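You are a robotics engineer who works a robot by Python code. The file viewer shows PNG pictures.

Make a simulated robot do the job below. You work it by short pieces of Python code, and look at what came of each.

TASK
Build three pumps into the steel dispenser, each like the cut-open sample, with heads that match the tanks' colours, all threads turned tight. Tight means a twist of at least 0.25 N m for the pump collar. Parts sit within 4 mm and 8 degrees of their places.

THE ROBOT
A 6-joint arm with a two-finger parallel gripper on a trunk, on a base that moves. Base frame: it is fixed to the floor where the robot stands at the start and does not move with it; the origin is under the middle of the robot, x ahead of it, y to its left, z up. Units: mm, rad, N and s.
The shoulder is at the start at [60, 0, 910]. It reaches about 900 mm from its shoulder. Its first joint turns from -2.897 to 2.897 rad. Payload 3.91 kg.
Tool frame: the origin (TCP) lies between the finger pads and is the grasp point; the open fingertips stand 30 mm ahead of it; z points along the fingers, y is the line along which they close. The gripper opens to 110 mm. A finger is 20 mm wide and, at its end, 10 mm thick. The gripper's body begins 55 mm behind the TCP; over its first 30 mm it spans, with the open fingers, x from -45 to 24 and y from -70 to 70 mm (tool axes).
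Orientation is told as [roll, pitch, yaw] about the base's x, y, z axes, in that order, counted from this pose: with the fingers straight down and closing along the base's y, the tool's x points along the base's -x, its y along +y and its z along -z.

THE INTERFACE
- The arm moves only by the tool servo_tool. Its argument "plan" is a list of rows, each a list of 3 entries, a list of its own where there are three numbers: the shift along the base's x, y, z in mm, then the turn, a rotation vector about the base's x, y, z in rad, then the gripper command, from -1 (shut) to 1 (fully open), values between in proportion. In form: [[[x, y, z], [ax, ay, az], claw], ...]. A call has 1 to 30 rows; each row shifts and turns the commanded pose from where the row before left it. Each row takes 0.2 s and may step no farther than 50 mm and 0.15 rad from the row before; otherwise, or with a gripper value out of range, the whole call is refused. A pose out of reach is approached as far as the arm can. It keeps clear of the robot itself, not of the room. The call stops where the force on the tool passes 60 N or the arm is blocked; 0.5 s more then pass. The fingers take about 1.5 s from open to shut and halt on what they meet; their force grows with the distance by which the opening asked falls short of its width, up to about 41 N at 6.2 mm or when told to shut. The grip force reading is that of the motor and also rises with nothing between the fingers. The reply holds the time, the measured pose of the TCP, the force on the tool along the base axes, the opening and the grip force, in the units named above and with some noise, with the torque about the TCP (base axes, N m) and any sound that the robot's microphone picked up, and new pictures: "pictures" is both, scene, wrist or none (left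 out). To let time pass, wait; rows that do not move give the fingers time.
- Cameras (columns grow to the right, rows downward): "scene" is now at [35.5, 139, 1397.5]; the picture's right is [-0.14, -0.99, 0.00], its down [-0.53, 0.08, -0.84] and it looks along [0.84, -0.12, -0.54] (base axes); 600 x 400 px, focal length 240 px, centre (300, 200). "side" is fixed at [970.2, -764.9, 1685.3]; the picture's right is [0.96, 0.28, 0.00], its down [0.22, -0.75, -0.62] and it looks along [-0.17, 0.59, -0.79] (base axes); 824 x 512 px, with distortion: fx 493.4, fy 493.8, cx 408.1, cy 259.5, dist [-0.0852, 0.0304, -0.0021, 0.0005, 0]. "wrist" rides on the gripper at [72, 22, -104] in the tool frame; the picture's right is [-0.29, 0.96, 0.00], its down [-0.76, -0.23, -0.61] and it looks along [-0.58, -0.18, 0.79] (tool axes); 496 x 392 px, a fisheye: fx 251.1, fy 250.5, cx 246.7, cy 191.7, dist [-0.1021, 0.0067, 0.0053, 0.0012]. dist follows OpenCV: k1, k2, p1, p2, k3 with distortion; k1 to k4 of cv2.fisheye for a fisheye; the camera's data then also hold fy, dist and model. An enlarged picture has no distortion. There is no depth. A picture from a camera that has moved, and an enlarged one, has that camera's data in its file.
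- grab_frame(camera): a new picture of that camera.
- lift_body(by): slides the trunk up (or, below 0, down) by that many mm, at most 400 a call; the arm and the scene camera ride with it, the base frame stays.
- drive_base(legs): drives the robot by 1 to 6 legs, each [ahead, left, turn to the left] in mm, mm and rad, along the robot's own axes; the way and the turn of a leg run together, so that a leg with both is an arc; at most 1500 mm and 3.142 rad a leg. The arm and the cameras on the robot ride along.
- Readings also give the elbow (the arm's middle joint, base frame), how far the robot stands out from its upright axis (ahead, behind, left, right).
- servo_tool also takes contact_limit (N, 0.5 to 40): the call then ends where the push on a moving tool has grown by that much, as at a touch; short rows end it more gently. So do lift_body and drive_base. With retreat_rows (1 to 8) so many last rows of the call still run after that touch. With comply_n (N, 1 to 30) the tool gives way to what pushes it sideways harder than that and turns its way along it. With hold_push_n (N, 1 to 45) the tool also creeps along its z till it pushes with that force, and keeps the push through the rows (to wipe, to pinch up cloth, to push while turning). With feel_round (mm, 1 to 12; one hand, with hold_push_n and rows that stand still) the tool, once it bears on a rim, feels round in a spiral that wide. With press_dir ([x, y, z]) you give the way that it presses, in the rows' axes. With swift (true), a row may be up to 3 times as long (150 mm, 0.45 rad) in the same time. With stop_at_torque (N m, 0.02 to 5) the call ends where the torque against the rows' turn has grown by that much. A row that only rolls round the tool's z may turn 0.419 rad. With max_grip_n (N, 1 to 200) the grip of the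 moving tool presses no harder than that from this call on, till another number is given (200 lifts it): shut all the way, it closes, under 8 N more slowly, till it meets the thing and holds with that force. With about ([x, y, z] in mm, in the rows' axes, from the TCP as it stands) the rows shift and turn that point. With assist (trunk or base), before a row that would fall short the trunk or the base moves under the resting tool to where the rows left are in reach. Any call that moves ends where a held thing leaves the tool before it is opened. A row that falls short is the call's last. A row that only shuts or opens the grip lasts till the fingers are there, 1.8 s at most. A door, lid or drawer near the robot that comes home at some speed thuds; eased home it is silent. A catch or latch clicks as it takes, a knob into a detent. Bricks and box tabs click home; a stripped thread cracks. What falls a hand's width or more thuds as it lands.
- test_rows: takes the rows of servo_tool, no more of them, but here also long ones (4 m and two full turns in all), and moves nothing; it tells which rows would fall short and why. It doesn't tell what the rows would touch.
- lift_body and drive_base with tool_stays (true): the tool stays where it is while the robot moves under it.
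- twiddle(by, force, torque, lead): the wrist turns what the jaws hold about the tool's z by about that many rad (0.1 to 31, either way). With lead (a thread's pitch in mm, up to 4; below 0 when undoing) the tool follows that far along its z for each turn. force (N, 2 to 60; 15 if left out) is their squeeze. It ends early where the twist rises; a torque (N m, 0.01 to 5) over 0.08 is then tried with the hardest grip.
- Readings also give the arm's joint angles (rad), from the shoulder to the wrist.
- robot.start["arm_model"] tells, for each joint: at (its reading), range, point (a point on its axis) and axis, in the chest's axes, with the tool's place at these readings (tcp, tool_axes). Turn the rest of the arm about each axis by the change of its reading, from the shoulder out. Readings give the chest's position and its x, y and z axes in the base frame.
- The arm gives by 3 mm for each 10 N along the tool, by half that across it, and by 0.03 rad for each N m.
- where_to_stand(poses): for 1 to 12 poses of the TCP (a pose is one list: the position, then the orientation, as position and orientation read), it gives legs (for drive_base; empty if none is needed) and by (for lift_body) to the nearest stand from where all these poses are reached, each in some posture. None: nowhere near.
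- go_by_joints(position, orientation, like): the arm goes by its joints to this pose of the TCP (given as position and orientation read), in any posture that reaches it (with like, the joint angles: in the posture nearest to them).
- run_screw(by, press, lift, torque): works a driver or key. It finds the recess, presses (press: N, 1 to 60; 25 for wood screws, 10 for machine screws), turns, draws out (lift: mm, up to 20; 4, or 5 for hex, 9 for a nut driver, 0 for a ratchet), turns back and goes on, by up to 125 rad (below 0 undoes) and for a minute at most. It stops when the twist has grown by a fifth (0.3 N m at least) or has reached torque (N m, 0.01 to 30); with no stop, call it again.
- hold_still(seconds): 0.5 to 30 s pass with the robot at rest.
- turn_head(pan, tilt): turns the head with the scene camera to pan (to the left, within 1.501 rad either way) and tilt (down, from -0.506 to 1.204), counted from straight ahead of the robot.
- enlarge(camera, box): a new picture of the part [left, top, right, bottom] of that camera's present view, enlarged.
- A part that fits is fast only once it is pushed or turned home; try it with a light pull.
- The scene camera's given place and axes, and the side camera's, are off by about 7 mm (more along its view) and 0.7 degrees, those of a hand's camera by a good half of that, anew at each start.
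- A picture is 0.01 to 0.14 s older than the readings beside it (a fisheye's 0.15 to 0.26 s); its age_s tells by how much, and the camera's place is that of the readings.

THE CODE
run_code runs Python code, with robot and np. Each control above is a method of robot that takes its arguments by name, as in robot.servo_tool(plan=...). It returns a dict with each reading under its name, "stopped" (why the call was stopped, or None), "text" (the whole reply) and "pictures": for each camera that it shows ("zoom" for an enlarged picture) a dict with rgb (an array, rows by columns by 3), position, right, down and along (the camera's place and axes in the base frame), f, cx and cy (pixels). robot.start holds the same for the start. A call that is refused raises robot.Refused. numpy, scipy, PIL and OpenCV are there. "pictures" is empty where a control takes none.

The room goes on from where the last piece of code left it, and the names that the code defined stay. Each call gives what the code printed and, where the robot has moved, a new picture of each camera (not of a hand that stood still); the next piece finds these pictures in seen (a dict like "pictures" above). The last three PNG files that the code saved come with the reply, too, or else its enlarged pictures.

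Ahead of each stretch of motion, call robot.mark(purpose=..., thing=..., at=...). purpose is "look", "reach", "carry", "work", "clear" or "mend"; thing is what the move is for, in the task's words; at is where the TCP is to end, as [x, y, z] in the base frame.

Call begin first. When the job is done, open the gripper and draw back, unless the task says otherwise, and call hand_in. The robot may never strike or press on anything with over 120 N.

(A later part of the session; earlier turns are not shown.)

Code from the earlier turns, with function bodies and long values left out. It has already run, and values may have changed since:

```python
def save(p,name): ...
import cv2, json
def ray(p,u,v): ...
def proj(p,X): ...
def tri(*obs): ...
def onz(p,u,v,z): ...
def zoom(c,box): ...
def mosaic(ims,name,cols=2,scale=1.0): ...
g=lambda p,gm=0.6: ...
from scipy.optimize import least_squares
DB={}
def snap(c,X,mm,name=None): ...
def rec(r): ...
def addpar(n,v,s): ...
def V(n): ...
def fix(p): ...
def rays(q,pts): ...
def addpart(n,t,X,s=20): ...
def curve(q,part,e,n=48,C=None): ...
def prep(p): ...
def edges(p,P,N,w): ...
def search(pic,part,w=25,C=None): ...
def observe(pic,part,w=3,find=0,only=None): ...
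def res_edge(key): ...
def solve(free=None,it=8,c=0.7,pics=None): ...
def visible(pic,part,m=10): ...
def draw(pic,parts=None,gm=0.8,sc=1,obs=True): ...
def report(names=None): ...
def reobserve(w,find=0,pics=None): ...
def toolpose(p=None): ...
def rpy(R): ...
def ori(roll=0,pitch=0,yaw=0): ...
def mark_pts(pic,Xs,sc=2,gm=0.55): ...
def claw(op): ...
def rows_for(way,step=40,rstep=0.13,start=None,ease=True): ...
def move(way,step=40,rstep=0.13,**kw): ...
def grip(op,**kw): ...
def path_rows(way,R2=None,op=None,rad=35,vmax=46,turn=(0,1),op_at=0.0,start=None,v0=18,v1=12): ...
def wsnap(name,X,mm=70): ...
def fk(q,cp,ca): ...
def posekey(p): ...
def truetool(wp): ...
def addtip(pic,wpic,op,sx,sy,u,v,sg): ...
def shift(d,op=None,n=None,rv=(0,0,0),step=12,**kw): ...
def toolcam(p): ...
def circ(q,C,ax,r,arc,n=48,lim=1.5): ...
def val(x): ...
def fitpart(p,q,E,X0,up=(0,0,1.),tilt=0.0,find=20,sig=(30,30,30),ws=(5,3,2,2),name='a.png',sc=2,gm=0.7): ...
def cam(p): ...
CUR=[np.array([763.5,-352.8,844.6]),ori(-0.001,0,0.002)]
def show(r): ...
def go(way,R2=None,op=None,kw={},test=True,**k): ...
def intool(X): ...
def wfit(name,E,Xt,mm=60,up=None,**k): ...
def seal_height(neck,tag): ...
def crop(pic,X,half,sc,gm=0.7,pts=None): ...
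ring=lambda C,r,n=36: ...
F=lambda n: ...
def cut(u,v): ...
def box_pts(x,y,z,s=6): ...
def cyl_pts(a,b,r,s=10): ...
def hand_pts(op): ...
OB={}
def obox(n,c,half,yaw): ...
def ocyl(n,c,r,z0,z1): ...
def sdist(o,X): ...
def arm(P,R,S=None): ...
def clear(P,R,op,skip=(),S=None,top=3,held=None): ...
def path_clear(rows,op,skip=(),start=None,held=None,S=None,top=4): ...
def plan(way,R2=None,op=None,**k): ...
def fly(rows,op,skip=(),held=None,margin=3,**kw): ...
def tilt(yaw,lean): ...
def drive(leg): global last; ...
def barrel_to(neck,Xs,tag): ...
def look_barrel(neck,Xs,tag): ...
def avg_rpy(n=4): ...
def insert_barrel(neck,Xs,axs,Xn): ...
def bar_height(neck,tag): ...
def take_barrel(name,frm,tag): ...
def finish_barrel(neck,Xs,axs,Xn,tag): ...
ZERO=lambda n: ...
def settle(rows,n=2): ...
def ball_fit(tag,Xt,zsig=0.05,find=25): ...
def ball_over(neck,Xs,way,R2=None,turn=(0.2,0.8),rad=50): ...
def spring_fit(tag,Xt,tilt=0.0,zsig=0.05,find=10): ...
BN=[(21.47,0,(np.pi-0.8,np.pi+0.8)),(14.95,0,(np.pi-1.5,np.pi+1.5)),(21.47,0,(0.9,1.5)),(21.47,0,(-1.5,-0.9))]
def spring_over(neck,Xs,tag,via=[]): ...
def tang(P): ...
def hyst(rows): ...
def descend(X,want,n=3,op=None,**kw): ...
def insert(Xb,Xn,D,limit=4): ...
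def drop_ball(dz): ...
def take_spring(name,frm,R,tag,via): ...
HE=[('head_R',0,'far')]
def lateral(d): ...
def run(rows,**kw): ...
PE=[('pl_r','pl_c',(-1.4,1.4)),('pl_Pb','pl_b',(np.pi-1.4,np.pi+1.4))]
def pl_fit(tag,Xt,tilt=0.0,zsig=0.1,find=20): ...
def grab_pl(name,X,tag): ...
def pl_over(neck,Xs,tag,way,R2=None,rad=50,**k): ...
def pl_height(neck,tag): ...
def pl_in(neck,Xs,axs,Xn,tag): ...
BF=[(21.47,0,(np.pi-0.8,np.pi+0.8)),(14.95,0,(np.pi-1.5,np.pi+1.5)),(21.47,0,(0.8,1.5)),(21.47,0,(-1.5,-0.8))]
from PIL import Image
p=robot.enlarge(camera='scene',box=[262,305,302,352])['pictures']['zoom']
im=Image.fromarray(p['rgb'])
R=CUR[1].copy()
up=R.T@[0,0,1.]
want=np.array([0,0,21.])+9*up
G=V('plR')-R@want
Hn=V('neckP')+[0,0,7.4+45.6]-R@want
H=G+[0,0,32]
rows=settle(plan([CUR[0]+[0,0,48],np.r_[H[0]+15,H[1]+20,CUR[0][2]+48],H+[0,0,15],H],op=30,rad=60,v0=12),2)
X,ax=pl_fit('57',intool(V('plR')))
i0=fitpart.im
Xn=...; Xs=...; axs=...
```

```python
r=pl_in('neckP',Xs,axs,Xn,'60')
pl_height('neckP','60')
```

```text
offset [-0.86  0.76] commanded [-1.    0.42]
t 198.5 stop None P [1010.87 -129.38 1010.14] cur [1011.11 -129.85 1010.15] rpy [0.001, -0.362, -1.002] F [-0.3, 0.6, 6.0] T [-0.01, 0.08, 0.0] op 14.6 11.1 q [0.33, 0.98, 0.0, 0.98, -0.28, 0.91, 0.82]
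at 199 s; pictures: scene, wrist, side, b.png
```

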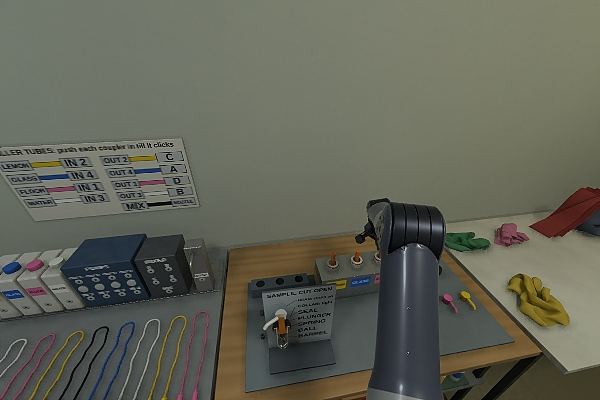

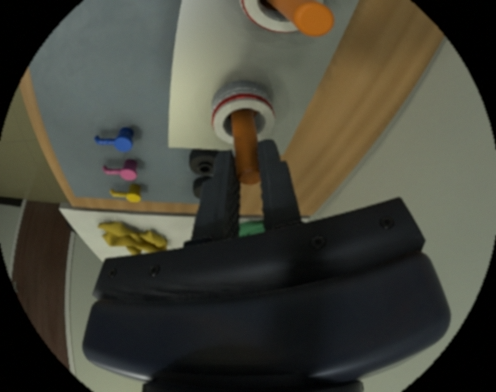

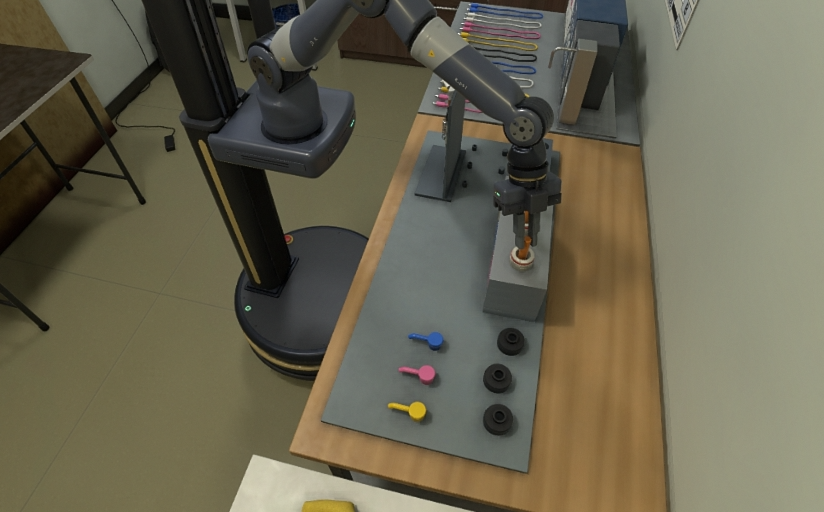

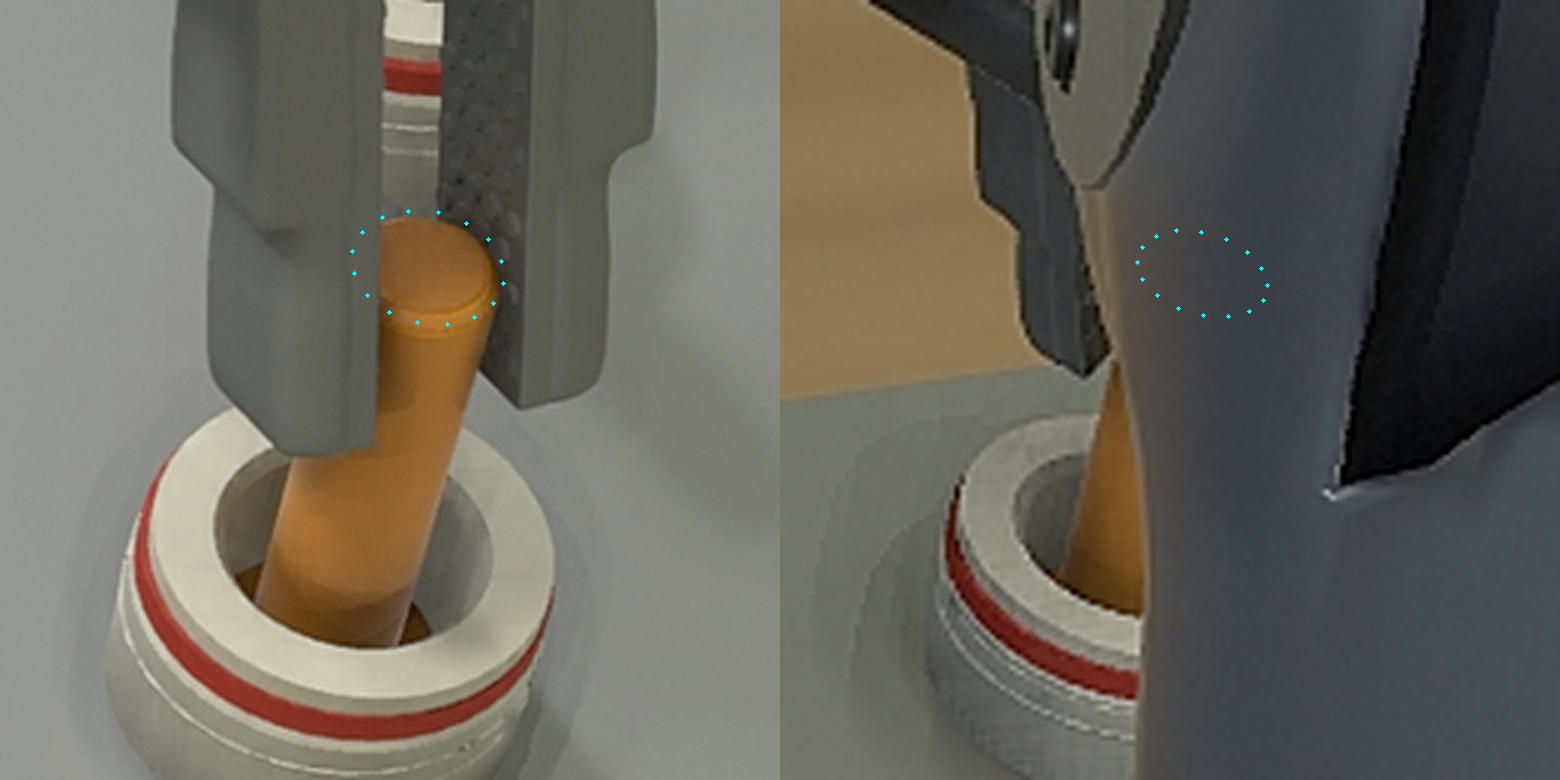

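```python
ocyl('stemP',V('neckP'),9,950,1001)
S2=np.array([420,-187,1129.6])
for n in ['col1','col2','col3']:
    for yaw in [-1.9,-1.57,-1.2,-0.8,-0.4,0,0.4,0.8,1.2,1.4,1.57,1.9]:
        print(n,yaw,clear(V(n)+[0,0,15],ori(yaw=yaw),66,skip=[n],S=S2,top=2))
for n in ['neckY','neckB','neckP']:
    print(n,min(clear(V(n)+[0,0,7.4+4.5+15],ori(yaw=yaw),62,skip=[n,'stem'+n[-1]],S=S2,top=1)[0]+(yaw,) for yaw in np.arange(-3,3,0.25)))
print({k:OB[k] for k in ['disp','filler','nozzle','headY','headYs']})
print(val('col_R'),val('col_Rb'),val('col_h'),val('neck_R'),val('bar_R'),BF,BN,HE)
```

```text
col1 -1.9 [(7.8, 'cam', 'disp'), (18.5, 'body', 'disp')]
col1 -1.57 [(1.0, 'cam', 'neckP'), (7.8, 'cam', 'disp')]
col1 -1.2 [(-9.5, 'cam', 'neckP'), (4.7, 'cam', 'stemP')]
col1 -0.8 [(-2.9, 'cam', 'neckP'), (7.1, 'body', 'disp')]
col1 -0.4 [(1.4, 'body', 'disp'), (7.8, 'cam', 'disp')]
col1 0 [(5.1, 'body', 'disp'), (11.7, 'finger', 'col2')]
col1 0.4 [(1.4, 'body', 'disp'), (12.4, 'finger', 'disp')]
col1 0.8 [(4.6, 'body', 'disp'), (18.6, 'finger', 'disp')]
col1 1.2 [(10.3, 'body', 'disp'), (31.5, 'finger', 'disp')]
col1 1.4 [(11.6, 'body', 'disp'), (36.4, 'wrist', 'disp')]
col1 1.57 [(14.2, 'body', 'disp'), (36.3, 'wrist', 'disp')]
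col1 1.9 [(11.1, 'body', 'disp'), (36.4, 'wrist', 'disp')]
col2 -1.9 [(33.4, 'finger', 'col3'), (48.2, 'finger', 'col1')]
col2 -1.57 [(44.9, 'finger', 'col3'), (47.2, 'cam', 'disp')]
col2 -1.2 [(37.1, 'cam', 'disp'), (38.1, 'finger', 'col1')]
col2 -0.8 [(20.2, 'finger', 'col1'), (30.1, 'finger', 'col3')]
col2 -0.4 [(10.3, 'finger', 'col1'), (12.6, 'finger', 'col3')]
col2 0 [(5.7, 'finger', 'col3'), (10.7, 'finger', 'col1')]
col2 0.4 [(5.5, 'finger', 'col3'), (14.9, 'finger', 'col1')]
col2 0.8 [(14.0, 'finger', 'col3'), (31.2, 'finger', 'col1')]
col2 1.2 [(31.7, 'finger', 'col3'), (46.8, 'finger', 'col1')]
col2 1.4 [(39.0, 'finger', 'col3'), (53.7, 'finger', 'col1')]
col2 1.57 [(44.8, 'finger', 'col3'), (51.0, 'finger', 'col1')]
col2 1.9 [(39.7, 'finger', 'col1'), (46.0, 'finger', 'col3')]
col3 -1.9 [(32.1, 'finger', 'col2'), (66.0, 'body', 'col2')]
col3 -1.57 [(43.7, 'finger', 'col2'), (69.4, 'body', 'col2')]
col3 -1.2 [(44.9, 'finger', 'col2'), (69.6, 'body', 'col2')]
col3 -0.8 [(30.7, 'finger', 'col2'), (65.6, 'body', 'col2')]
col3 -0.4 [(13.0, 'finger', 'col2'), (63.2, 'body', 'col2')]
col3 0 [(5.1, 'finger', 'col2'), (63.2, 'body', 'col2')]
col3 0.4 [(5.1, 'finger', 'col2'), (63.2, 'body', 'col2')]
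col3 0.8 [(12.7, 'finger', 'col2'), (63.2, 'body', 'col2')]
col3 1.2 [(30.3, 'finger', 'col2'), (65.5, 'body', 'col2')]
col3 1.4 [(37.8, 'finger', 'col2'), (67.9, 'body', 'col2')]
col3 1.57 [(43.6, 'finger', 'col2'), (69.4, 'body', 'col2')]
col3 1.9 [(46.4, 'finger', 'col2'), (69.9, 'body', 'col2')]
neckY (13.1, 'finger', 'disp', np.float64(-3.0))
neckB (13.1, 'finger', 'disp', np.float64(-3.0))
neckP (13.1, 'finger', 'disp', np.float64(-3.0))
{'disp': ('b', array([1010.4,  -42.3,  868. ]), array([ 55. , 149. ,  60.5]), 0.0537), 'filler': ('b', array([1129.45,  720.45,  917.87]), array([ 75.  , 205.  , 122.87]), 0.046), 'nozzle': ('b', array([1030.87,  546.14,  987.14]), array([42., 10., 45.]), 0), 'headY': ('c', array([ 891.7, -445.8]), 16, 808.0, 835), 'headYs': ('b', array([ 858.7 , -445.8 ,  823.72]), array([22.,  8., 10.]), 0)}
25.41569439329592 26.534456683729022 -20.476716109638023 22.083037463370786 21.430069120934217 [(21.47, 0, (2.3415926535897933, 3.941592653589793)), (14.95, 0, (1.6415926535897931, 4.641592653589793)), (21.47, 0, (0.8, 1.5)), (21.47, 0, (-1.5, -0.8))] [(21.47, 0, (2.3415926535897933, 3.941592653589793)), (14.95, 0, (1.6415926535897931, 4.641592653589793)), (21.47, 0, (0.9, 1.5)), (21.47, 0, (-1.5, -0.9))] [('head_R', 0, 'far')]
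at 199 s; pictures: none, as the robot has not moved
```

```python
robot.mark(purpose='clear',thing='plunger',at=(CUR[0]+[5,0,48]).tolist())
run([[[0,0,0],[0,0,0],claw(30)]]*2,max_grip_n=200)
rows=plan([CUR[0]+[0,0,28],CUR[0]+[8,0,48]],ori(yaw=-1.1),op=68,op_at=0.6,rad=15,turn=(0.3,1),v0=12)
print(len(rows),path_clear(rows,68,[]))
fly(rows,68,skip=['stemP'])
pl_height('neckP','61')
robot.mark(purpose='reach',thing='pump collar',at=(V('col3')+[0,0,15]).tolist())
drive([0,-307,0])
```

```text
t 199.7 stop None P [1010.95 -130.05 1010.65] cur [1011.11 -129.85 1010.15] rpy [-0.001, -0.359, -1.001] F [-0.6, 0.1, -0.6] T [-0.02, 0.0, -0.01] op 29.7 0.0 q [0.33, 0.98, 0.0, 0.98, -0.28, 0.92, 0.82]
   >> mean force: [-0.11, 0.17, 0.13]
4 [(24.5, 'finger', 'stemP', 0), (33.2, 'finger', 'neckP', 0), (56.2, 'finger', 'stemB', 0)]
clearance [(33.2, 'finger', 'neckP', 0), (56.2, 'finger', 'stemB', 0), (56.4, 'finger', 'disp', 0), (68.3, 'finger', 'neckB', 1)]
t 201.0 stop None P [1022.15 -127.79 1056.79] cur [1019.11 -129.85 1058.15] rpy [-0.006, 0.001, -1.102] F [-0.6, -0.6, 0.3] T [-0.01, 0.04, 0.01] op 68.0 0.0 q [0.39, 1.14, 0.0, 0.48, -0.0, 1.52, 0.72]
t 203.3 stop None P [1024.03 -430.9  1057.89] cur [1024.03 -430.9  1057.89] rpy [-0.006, -0.001, -1.1] F [-0.1, 1.1, -0.4] T [0.02, -0.02, 0.02] op 68.0 0.1 q [0.39, 1.13, 0.0, 0.48, -0.0, 1.52, 0.72]
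[359.1, -184.0, 0.01] [361.9, -184.3, 1129.5] [[1.0, 0.0077, -0.0013], [-0.0077, 1.0, 0.0003], [0.0013, -0.0003, 1.0]]
at 203 s; pictures: scene, wrist, side, b.png
```

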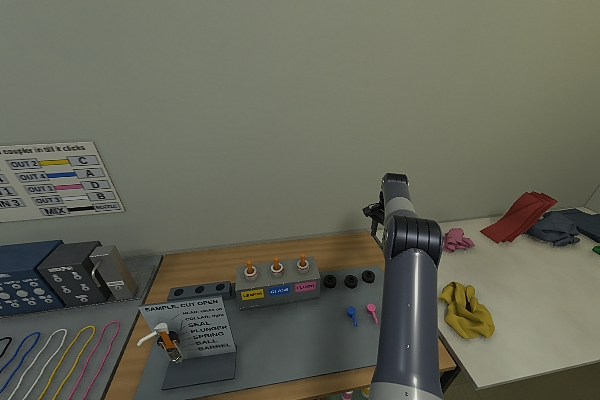

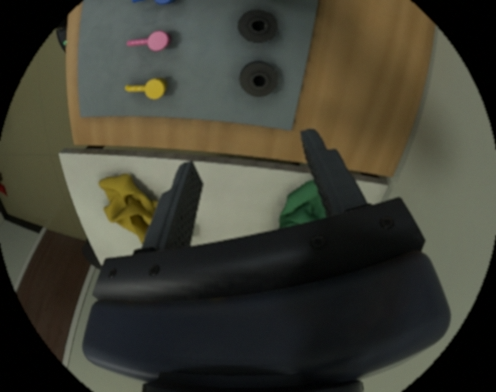

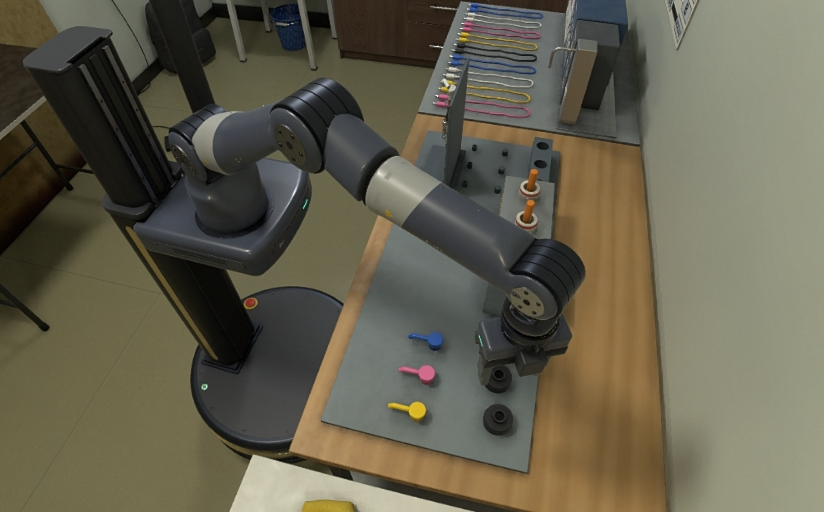

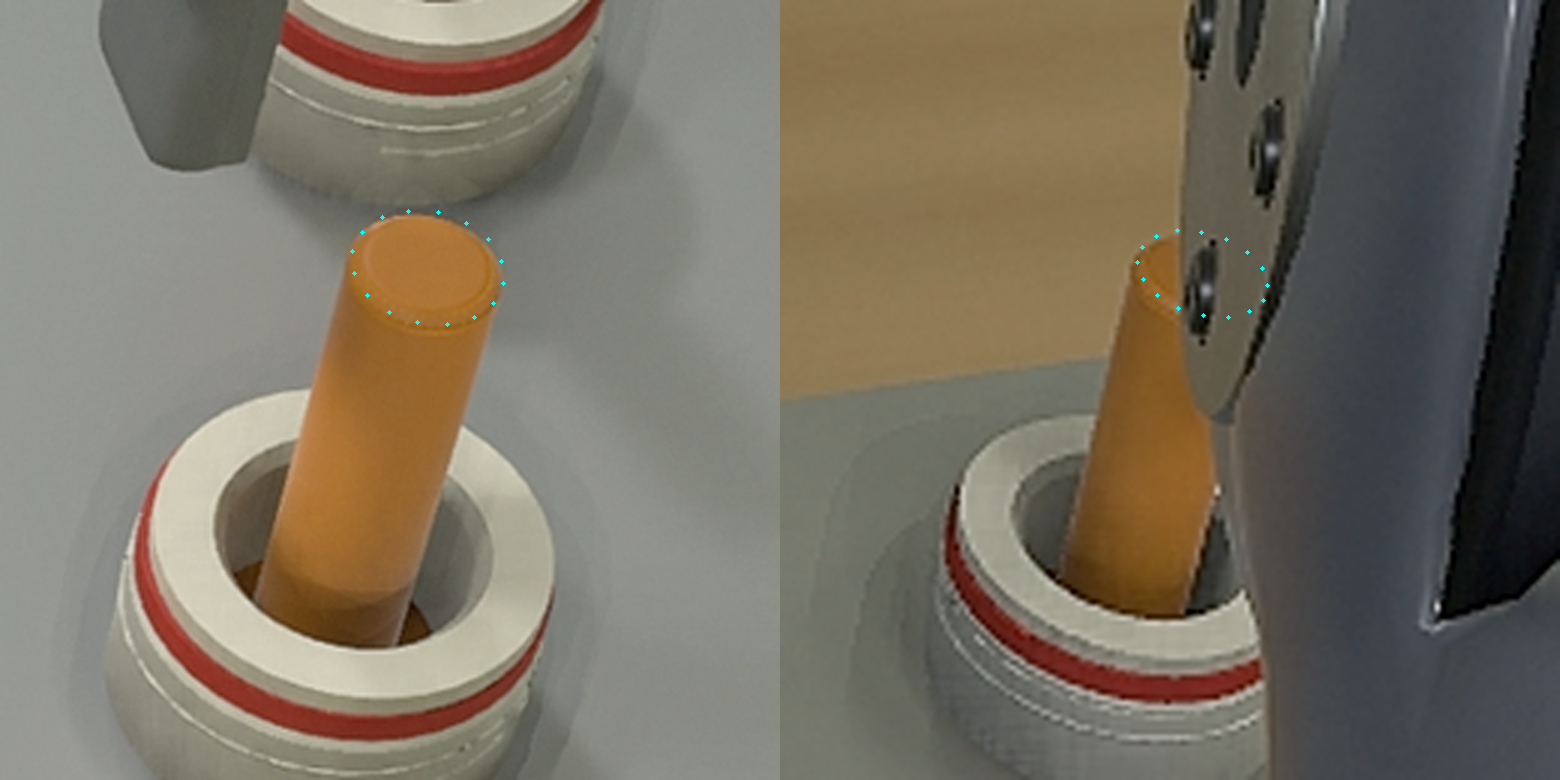

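```python
ims=[]; STEM={}
FL=[(21.47,0,'near'),(14.95,0,'near'),(21.47,0,(0.8,1.5)),(21.47,0,(-1.5,-0.8))]
ST=[(val('pl_r'),val('pl_c'),'far')]
print(PE,[ (val(a),val(b)) for a,b,c in PE])
for n in 'YBP':
    N=V('neck'+n)+[0,0,7.4]; rs=[]
    for cam in ['side','scene']:
        if cam=='side' and n=='P': p=DB['s61']
        else: p=snap(cam,N+[0,0,25],60,cam+'62'+n)
        q=fix(p)
        Xf,_=fitpart(p,q,FL,N,find=8,sig=(30,30,0.02),ws=(3,2,1.5)); q1=fitpart.q
        Xt,_=fitpart(p,q,ST,Xf+[0,0,45.8],find=8,sig=(30,30,0.02),ws=(3,2,1.5)); q2=fitpart.q
        o=q['position']-(Xf-N); d=Xt-q['position']; rs.append((o,d/np.linalg.norm(d)))
        print(n,cam,Xf-N,Xt-Xf,q1,q2)
        nm='tmp'; DB[nm]=p
        ims.append(crop(nm,N+[0,0,25],130 if cam=='side' else 78,1.92 if cam=='side' else 3.2,pts=np.vstack([ring(Xf,21.47,24),ring(Xt+[0,0,val('pl_c')],val('pl_r'),12)])))
    A=sum(np.eye(3)-np.outer(d,d) for o,d in rs); b=sum((np.eye(3)-np.outer(d,d))@o for o,d in rs); X=np.linalg.solve(A,b); STEM[n]=X-N; print('  tip rel. flange',X-N,[np.linalg.norm(np.cross(X-o,d)) for o,d in rs])
mosaic([cv2.resize(i,(500,500)) for i in ims[0::2]+ims[1::2]],'a.png',3)
```

```text
[('pl_r', 'pl_c', (-1.4, 1.4)), ('pl_Pb', 'pl_b', (1.7415926535897932, 4.5415926535897935))] [(np.float64(7.784924744120894), np.float64(-0.6151438074132332)), (np.float64(12.541625022769692), np.float64(-78.02133997503367))]
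Y side [-0.58  1.2  -0.  ] [ 0.42 -0.62 45.8 ] (191, 192, 0.13) (48, 48, 0.19)
Y scene [-0.59  0.62 -0.  ] [-0.33 -0.28 45.8 ] (190, 192, 0.14) (48, 48, 0.16)
  tip rel. flange [ 0.37 -0.11 45.23] [np.float64(0.12554245764427296), np.float64(0.12554245764424476)]
B side [-0.34  1.41 -0.  ] [-0.1   0.15 45.8 ] (190, 191, 0.15) (48, 48, 0.15)
B scene [-0.33  0.69 -0.  ] [-0.87  0.66 45.8 ] (192, 192, 0.12) (48, 48, 0.11)
  tip rel. flange [-0.13  0.72 45.16] [np.float64(0.09209305950942022), np.float64(0.09209305950919208)]
P side [ 0.38  0.34 -0.  ] [-0.69 -0.64 45.8 ] (186, 191, 0.14) (48, 48, 0.14)
P scene [ 0.35 -0.25 -0.  ] [-1.44  0.   45.8 ] (191, 192, 0.11) (48, 48, 0.1)
  tip rel. flange [-0.69 -0.07 45.11] [np.float64(0.05498291743637438), np.float64(0.0549829174360616)]
at 203 s; pictures: a.png
```

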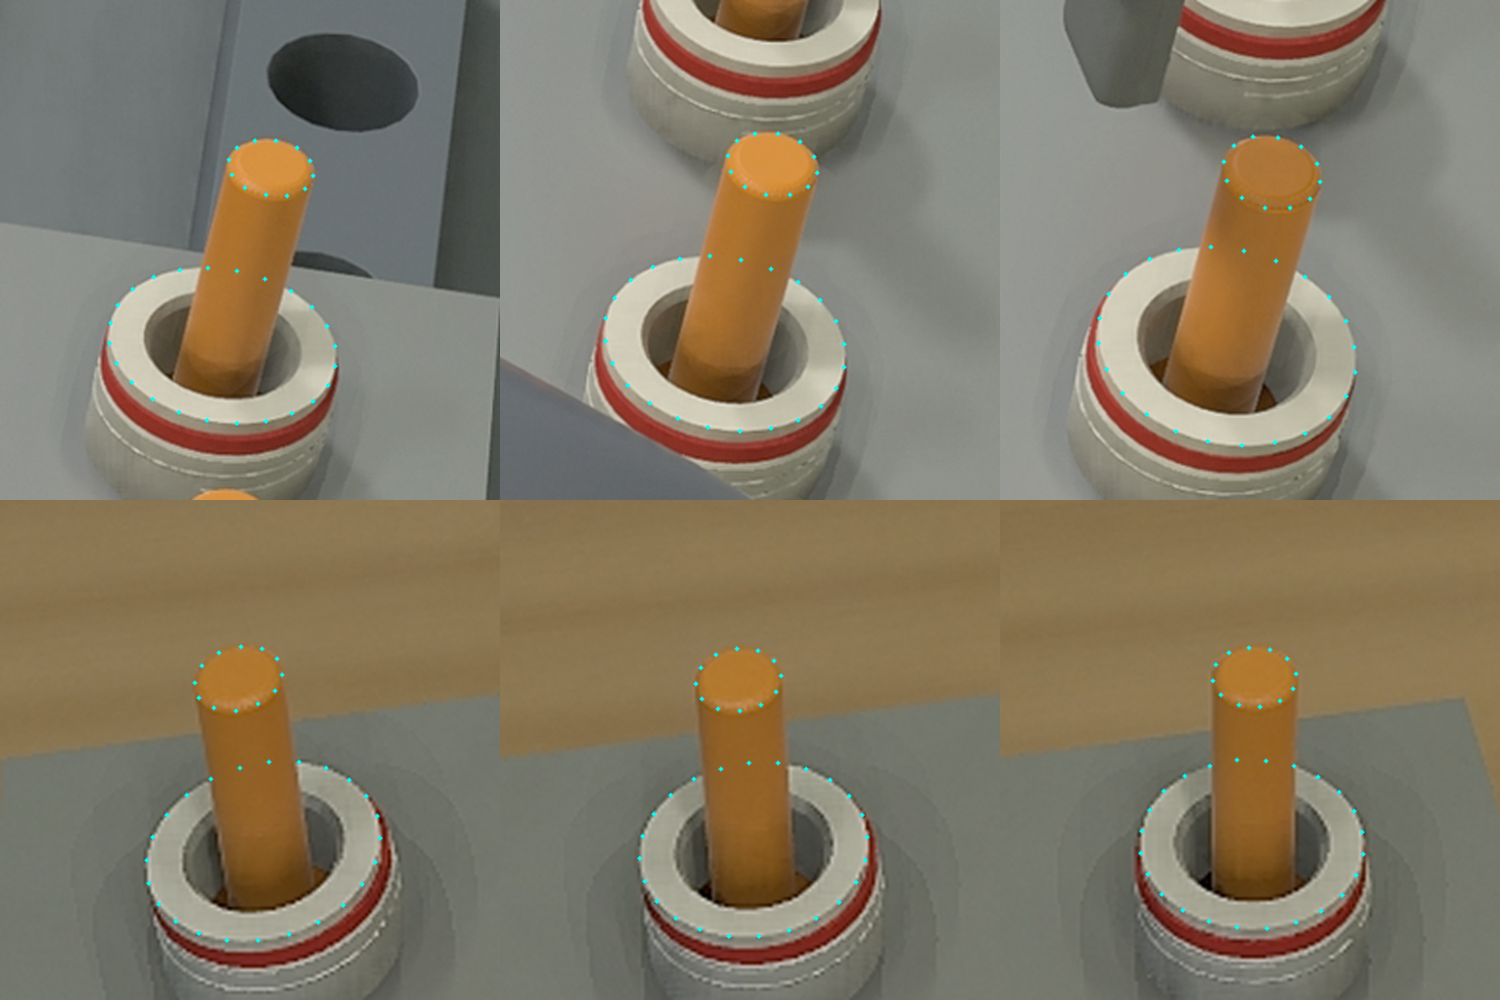

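```python
CUR[1]=ori(yaw=-1.1+0.003)
H=V('col3')+[0,0,15+26]
rows=settle(plan([H+[0,0,40],H],ori(yaw=-1.2),op=68,rad=30),2)
fly(rows,68)
CE=[(25.42,0,'far'),(26.53,-20.48,'near'),(25.42,0,'near')]
X,ax=wfit('w63',CE[:2],intool(V('col3')),mm=70,sig=(30,30,1)); mosaic([fitpart.im],'a.png',1)
```

```text
clearance [(7.1, 'finger', 'col3', 5), (46.3, 'finger', 'col2', 5), (84.4, 'finger', 'headY', 5)]
t 204.9 stop None P [1035.45 -416.16  869.32] cur [1036.74 -417.    870.21] rpy [-0.005, 0.001, -1.204] F [-0.2, -1.0, -0.2] T [0.02, -0.01, 0.0] op 68.0 0.0 q [0.37, 1.4, 0.0, 0.52, -0.0, 1.22, 0.85]
   >> mean force: [-0.41, 0.17, 0.04]
w63 in tool [-0.66 -0.2  40.33] expected [ 0.  0. 41.] axis [    0.    -0. -1000.] (80, 91, 0.19)
at 205 s; pictures: scene, wrist, side, a.png
```

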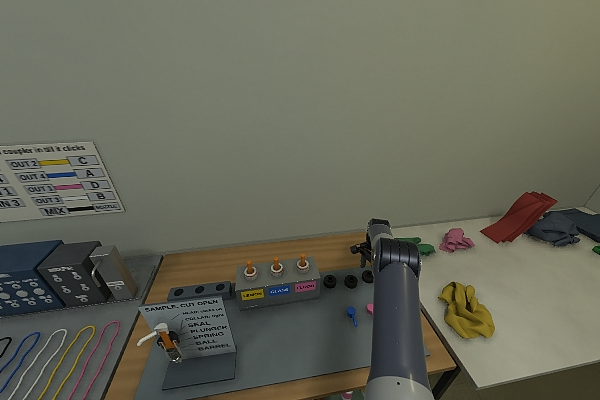

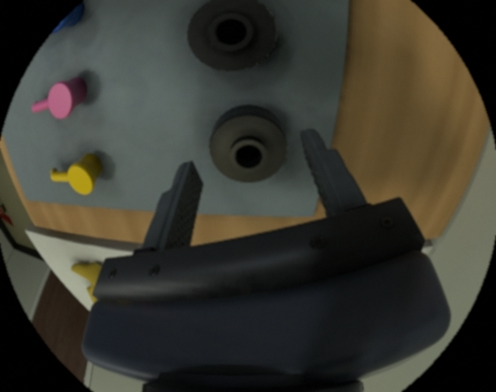

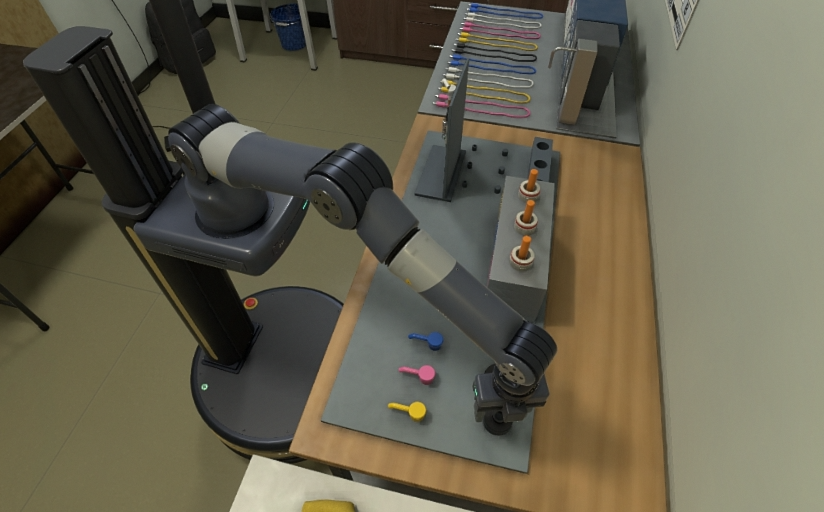

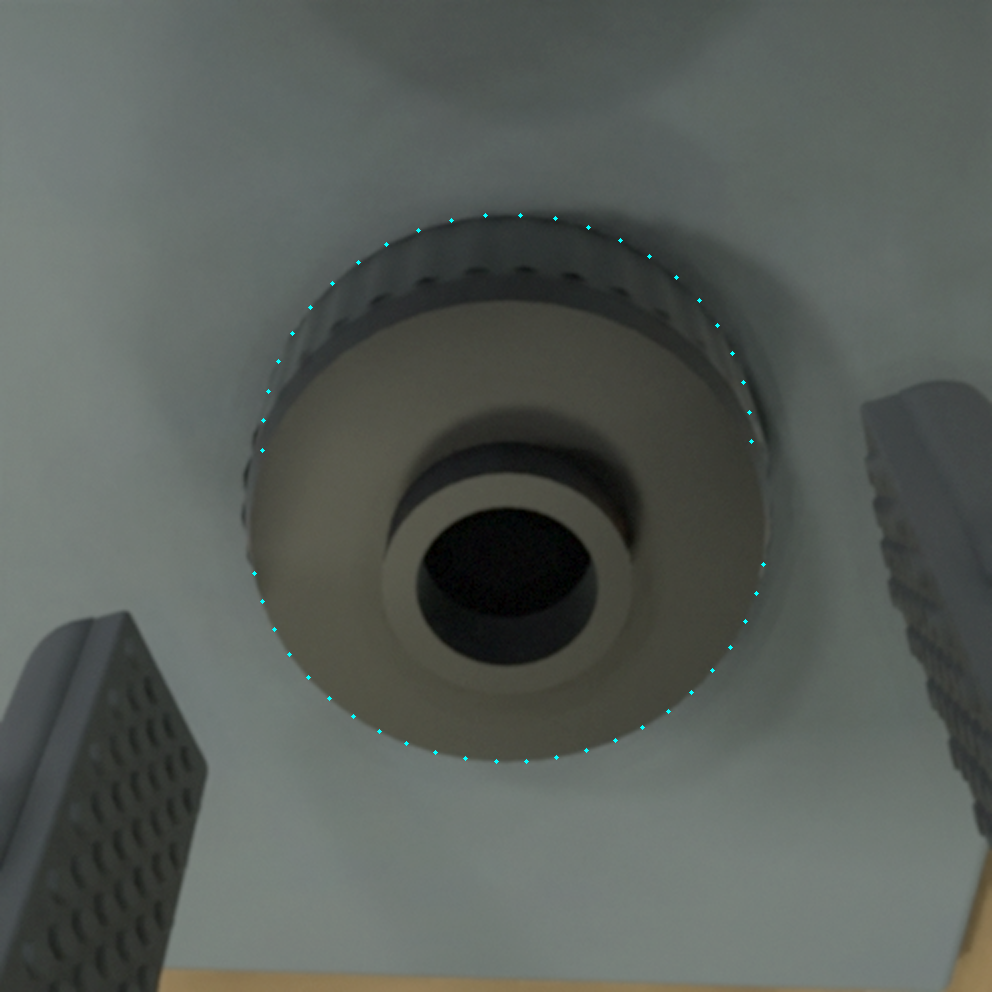

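```python
p=DB['w63']; q=toolcam(p); upT=np.array([0,0,-1.])
def cal_ring(r0,z0,arc,Xc):
    x=np.array([r0,z0])
    for w in (6,3,2):
        P,N,s=circ(q,Xc+upT*x[1],upT,x[0],arc); Pe,ok=edges(p,P,N,w); d=rays(q,Pe[ok]); o=q['position']
        def f(x):
            C=Xc+upT*x[1]; return (np.linalg.norm(o+d*(((C-o)@upT)/(d@upT))[:,None]-C,axis=1)-x[0])*s[ok]
        x=least_squares(f,x,loss='cauchy',f_scale=0.7).x
    return x,np.median(np.abs(f(x))),ok.sum()
print('hole',cal_ring(8.6,7,'all',X)); print('boss',cal_ring(11.8,7,(1.2,5.1),X)); print('top',cal_ring(25.4,0,'all',X))
r=descend(X,[0,0,15.0]); grip(0,max_grip_n=25)
```

```text
hole (array([8.62, 7.2 ]), np.float64(0.45991552648959744), np.int64(48))
boss (array([11.99,  7.1 ]), np.float64(0.6244720372521073), np.int64(45))
top (array([25.39,  0.05]), np.float64(0.2032047813371492), np.int64(42))
t 205.9 stop None P [1037.19 -417.21  843.16] cur [1037.01 -417.1   844.89] rpy [-0.005, 0.001, -1.204] F [0.4, -0.7, 0.7] T [-0.05, 0.01, 0.01] op 68.0 0.1 q [0.37, 1.45, 0.0, 0.5, -0.0, 1.2, 0.85]
t 207.1 stop None P [1038.02 -415.75  845.14] cur [1037.01 -417.1   844.89] rpy [-0.008, 0.001, -1.203] F [-0.1, -1.0, -0.8] T [-0.02, 0.03, 0.01] op 51.7 21.2 q [0.37, 1.45, 0.0, 0.5, -0.0, 1.2, 0.85]
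   >> mean force: [-0.13, -0.09, 0.03]
at 207 s; pictures: scene, wrist, side
```

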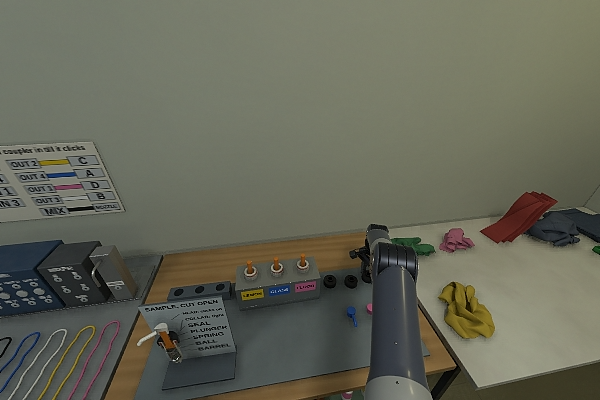

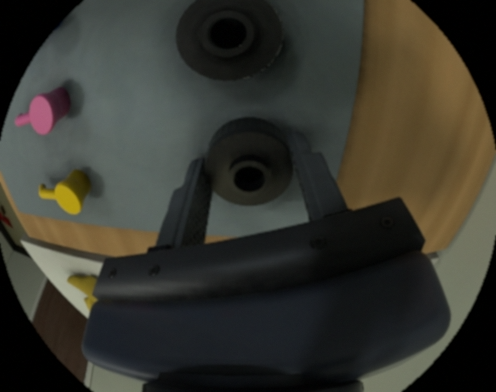

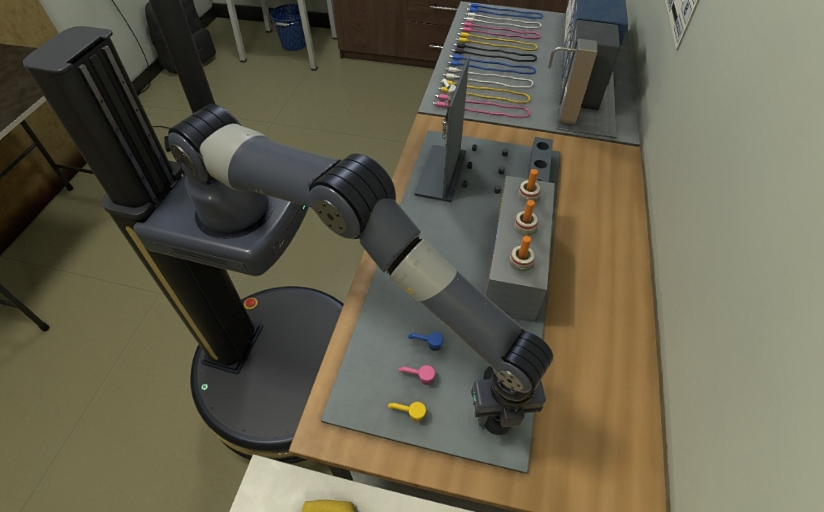

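```python
CE=[(25.4,0,(-1.1,1.1)),(26.53,-20.48,(np.pi-0.9,np.pi+0.9)),(25.4,0,(np.pi-1.1,np.pi+1.1)),(8.62,7.2,'all')]
def col_fit(tag,Xt,tilt=0.02,zsig=1,find=10,ws=(4,2,1.5)):
    X,ax=wfit('w'+tag,CE,Xt,mm=70,up=np.array([0,0,-1.]),tilt=tilt,find=find,sig=(30,30,zsig),ws=ws); return X,ax
Xc,axc=col_fit('64',[0,0,15.]); i0=fitpart.im
def unwrap(p,C,r=22.6):
    q=fix(p); d=q['position']-C; a0=np.arctan2(d[1],d[0]); th=a0+np.linspace(-1.5,1.5,700); z=np.arange(10,-20,-0.08)
    T,Z=np.meshgrid(th,z); Pn=np.stack([C[0]+r*np.cos(T),C[1]+r*np.sin(T),C[2]+Z],2).reshape(-1,3); uv=proj(q,Pn).reshape(*T.shape,2).astype(np.float32)-0.5
    im=cv2.remap(np.ascontiguousarray(p['rgb']),uv[...,0],uv[...,1],cv2.INTER_CUBIC)
    for k in range(-20,11,2): cv2.line(im,(340,int((10-k)/0.08)),(360 if k%4==0 else 350,int((10-k)/0.08)),(0,255,255),1)
    return im
ims=[]
for cam in ['side','scene']:
    p=snap(cam,V('neckP'),50,cam+'64'); Xf,_=fitpart(p,fix(p),FL,V('neckP')+[0,0,7.4],find=8,sig=(30,30,0.02),ws=(3,2,1.5)); ims.append(unwrap(p,Xf-[0,0,7.4]))
Image.fromarray(np.hstack(ims)).save('b.png'); mosaic([i0],'a.png',1,0.8)
```

```text
w64 in tool [-0.81 -0.09 15.2 ] expected [ 0.  0. 15.] axis [   2.39   -8.36 -999.96] (171, 171, 0.13)
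at 207 s; pictures: b.png, a.png
```

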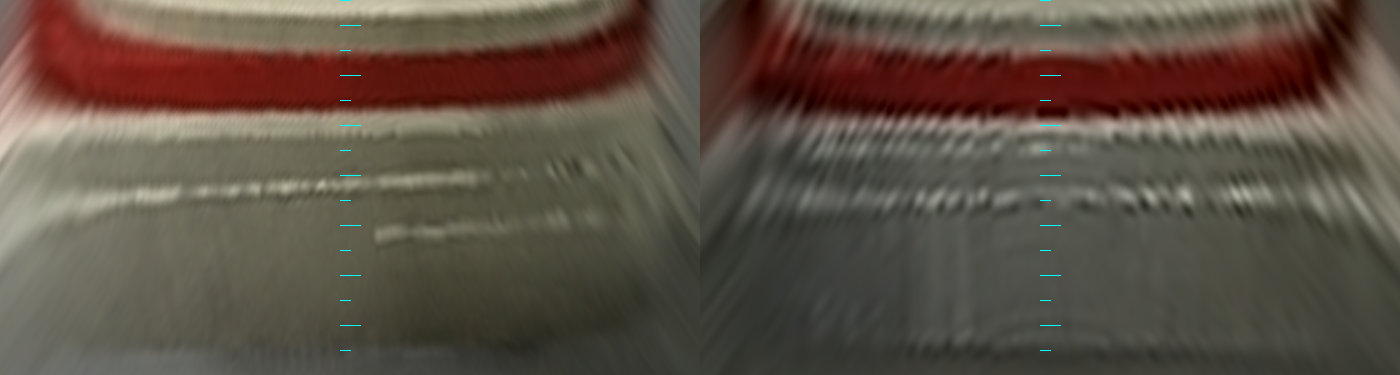

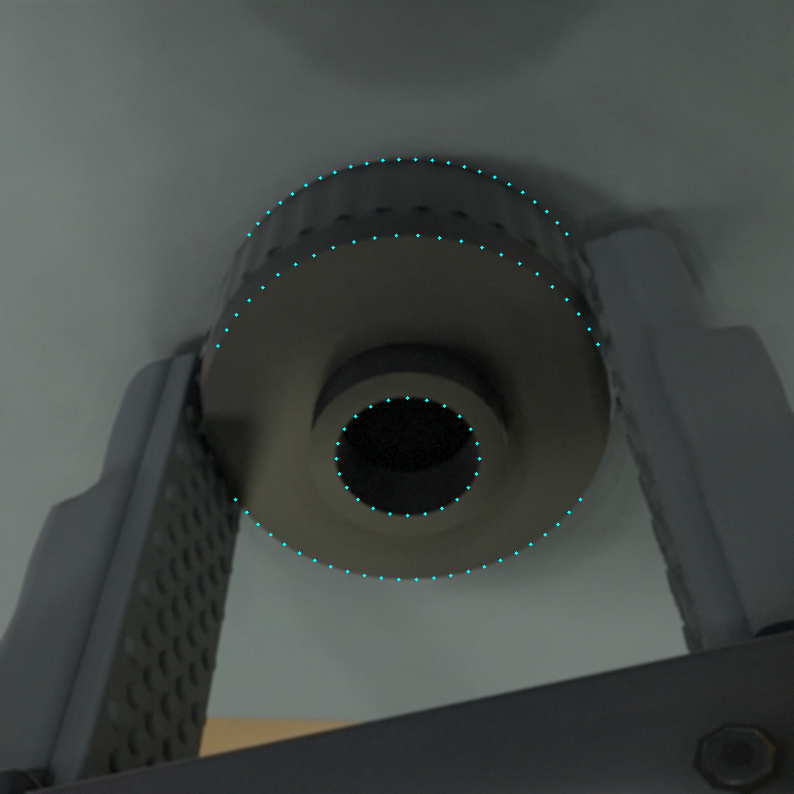

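```python
OB.pop('col3'); CUR[0]=V('col3')-CUR[1]@Xc
BC=[(21.47,0,(np.pi-1.0,np.pi+1.0)),(14.95,0,(np.pi-0.7,np.pi+0.7))]
def col_over(n,Xc,tag,way,yaw,rad=70,**k):
    R2=ori(yaw=yaw); N=V('neck'+n)+[0,0,7.4]; H=N+[0,0,45.2+8+20.5]-R2@Xc
    robot.mark(purpose='carry',thing='pump collar',at=(H-[0,0,60]).tolist())
    hb=cyl_pts(Xc,Xc+[0,0,20.5],26.5)
    fly(settle(plan(way(H)+[H],R2,rad=rad,v0=12,**k),2),52,held=hb)
    X,ax=col_fit(tag,Xc,find=0,zsig=0.3); i1=fitpart.im
    Xn,_=wfit('w'+tag+'n',BC,intool(N),find=14,sig=(30,30,0.3)); 
    snap('side',N+[0,0,45],60,'s'+tag); snap('scene',N+[0,0,45],60,'c'+tag)
    mosaic([i1,fitpart.im],'a.png'); mosaic([crop('s'+tag,N+[0,0,45],190,2),crop('c'+tag,N+[0,0,45],95,4)],'b.png')
    print('offset (base)',CUR[1]@(Xn-X)); return X,ax,Xn
Xc,axc,Xn=col_over('Y',Xc,'65',lambda H:[CUR[0]+[0,0,70],np.r_[H[0]+12,-260,H[2]+14],np.r_[H[0],H[1]-12,H[2]+14]],-0.9)
```

```text
clearance [(16.4, 'held', 'stemY', 14), (19.7, 'finger', 'stemY', 14), (19.7, 'held', 'stemB', 10), (19.7, 'held', 'stemP', 8)]
t 211.4 stop None P [1004.81   53.94 1040.7 ] cur [1005.47   53.8  1042.39] rpy [-0.007, 0.003, -0.905] F [-0.8, 0.8, -0.1] T [0.02, 0.01, 0.0] op 51.7 21.2 q [-0.38, 1.07, 0.0, 0.66, 0.0, 1.42, 1.29]
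   >> mean force: [-0.05, 0.02, -0.14]
w65 in tool [-0.91 -0.03 15.37] expected [-0.81 -0.09 15.2 ] axis [   7.67    0.38 -999.97] (148, 158, 0.28)
w65n in tool [-1.3   0.28 88.84] expected [-0.81 -0.09 88.9 ] axis [    0.     0. -1000.] (84, 87, 0.13)
offset (base) [  0.49  -0.11 -73.47]
at 211 s; pictures: scene, wrist, side, a.png, b.png
```

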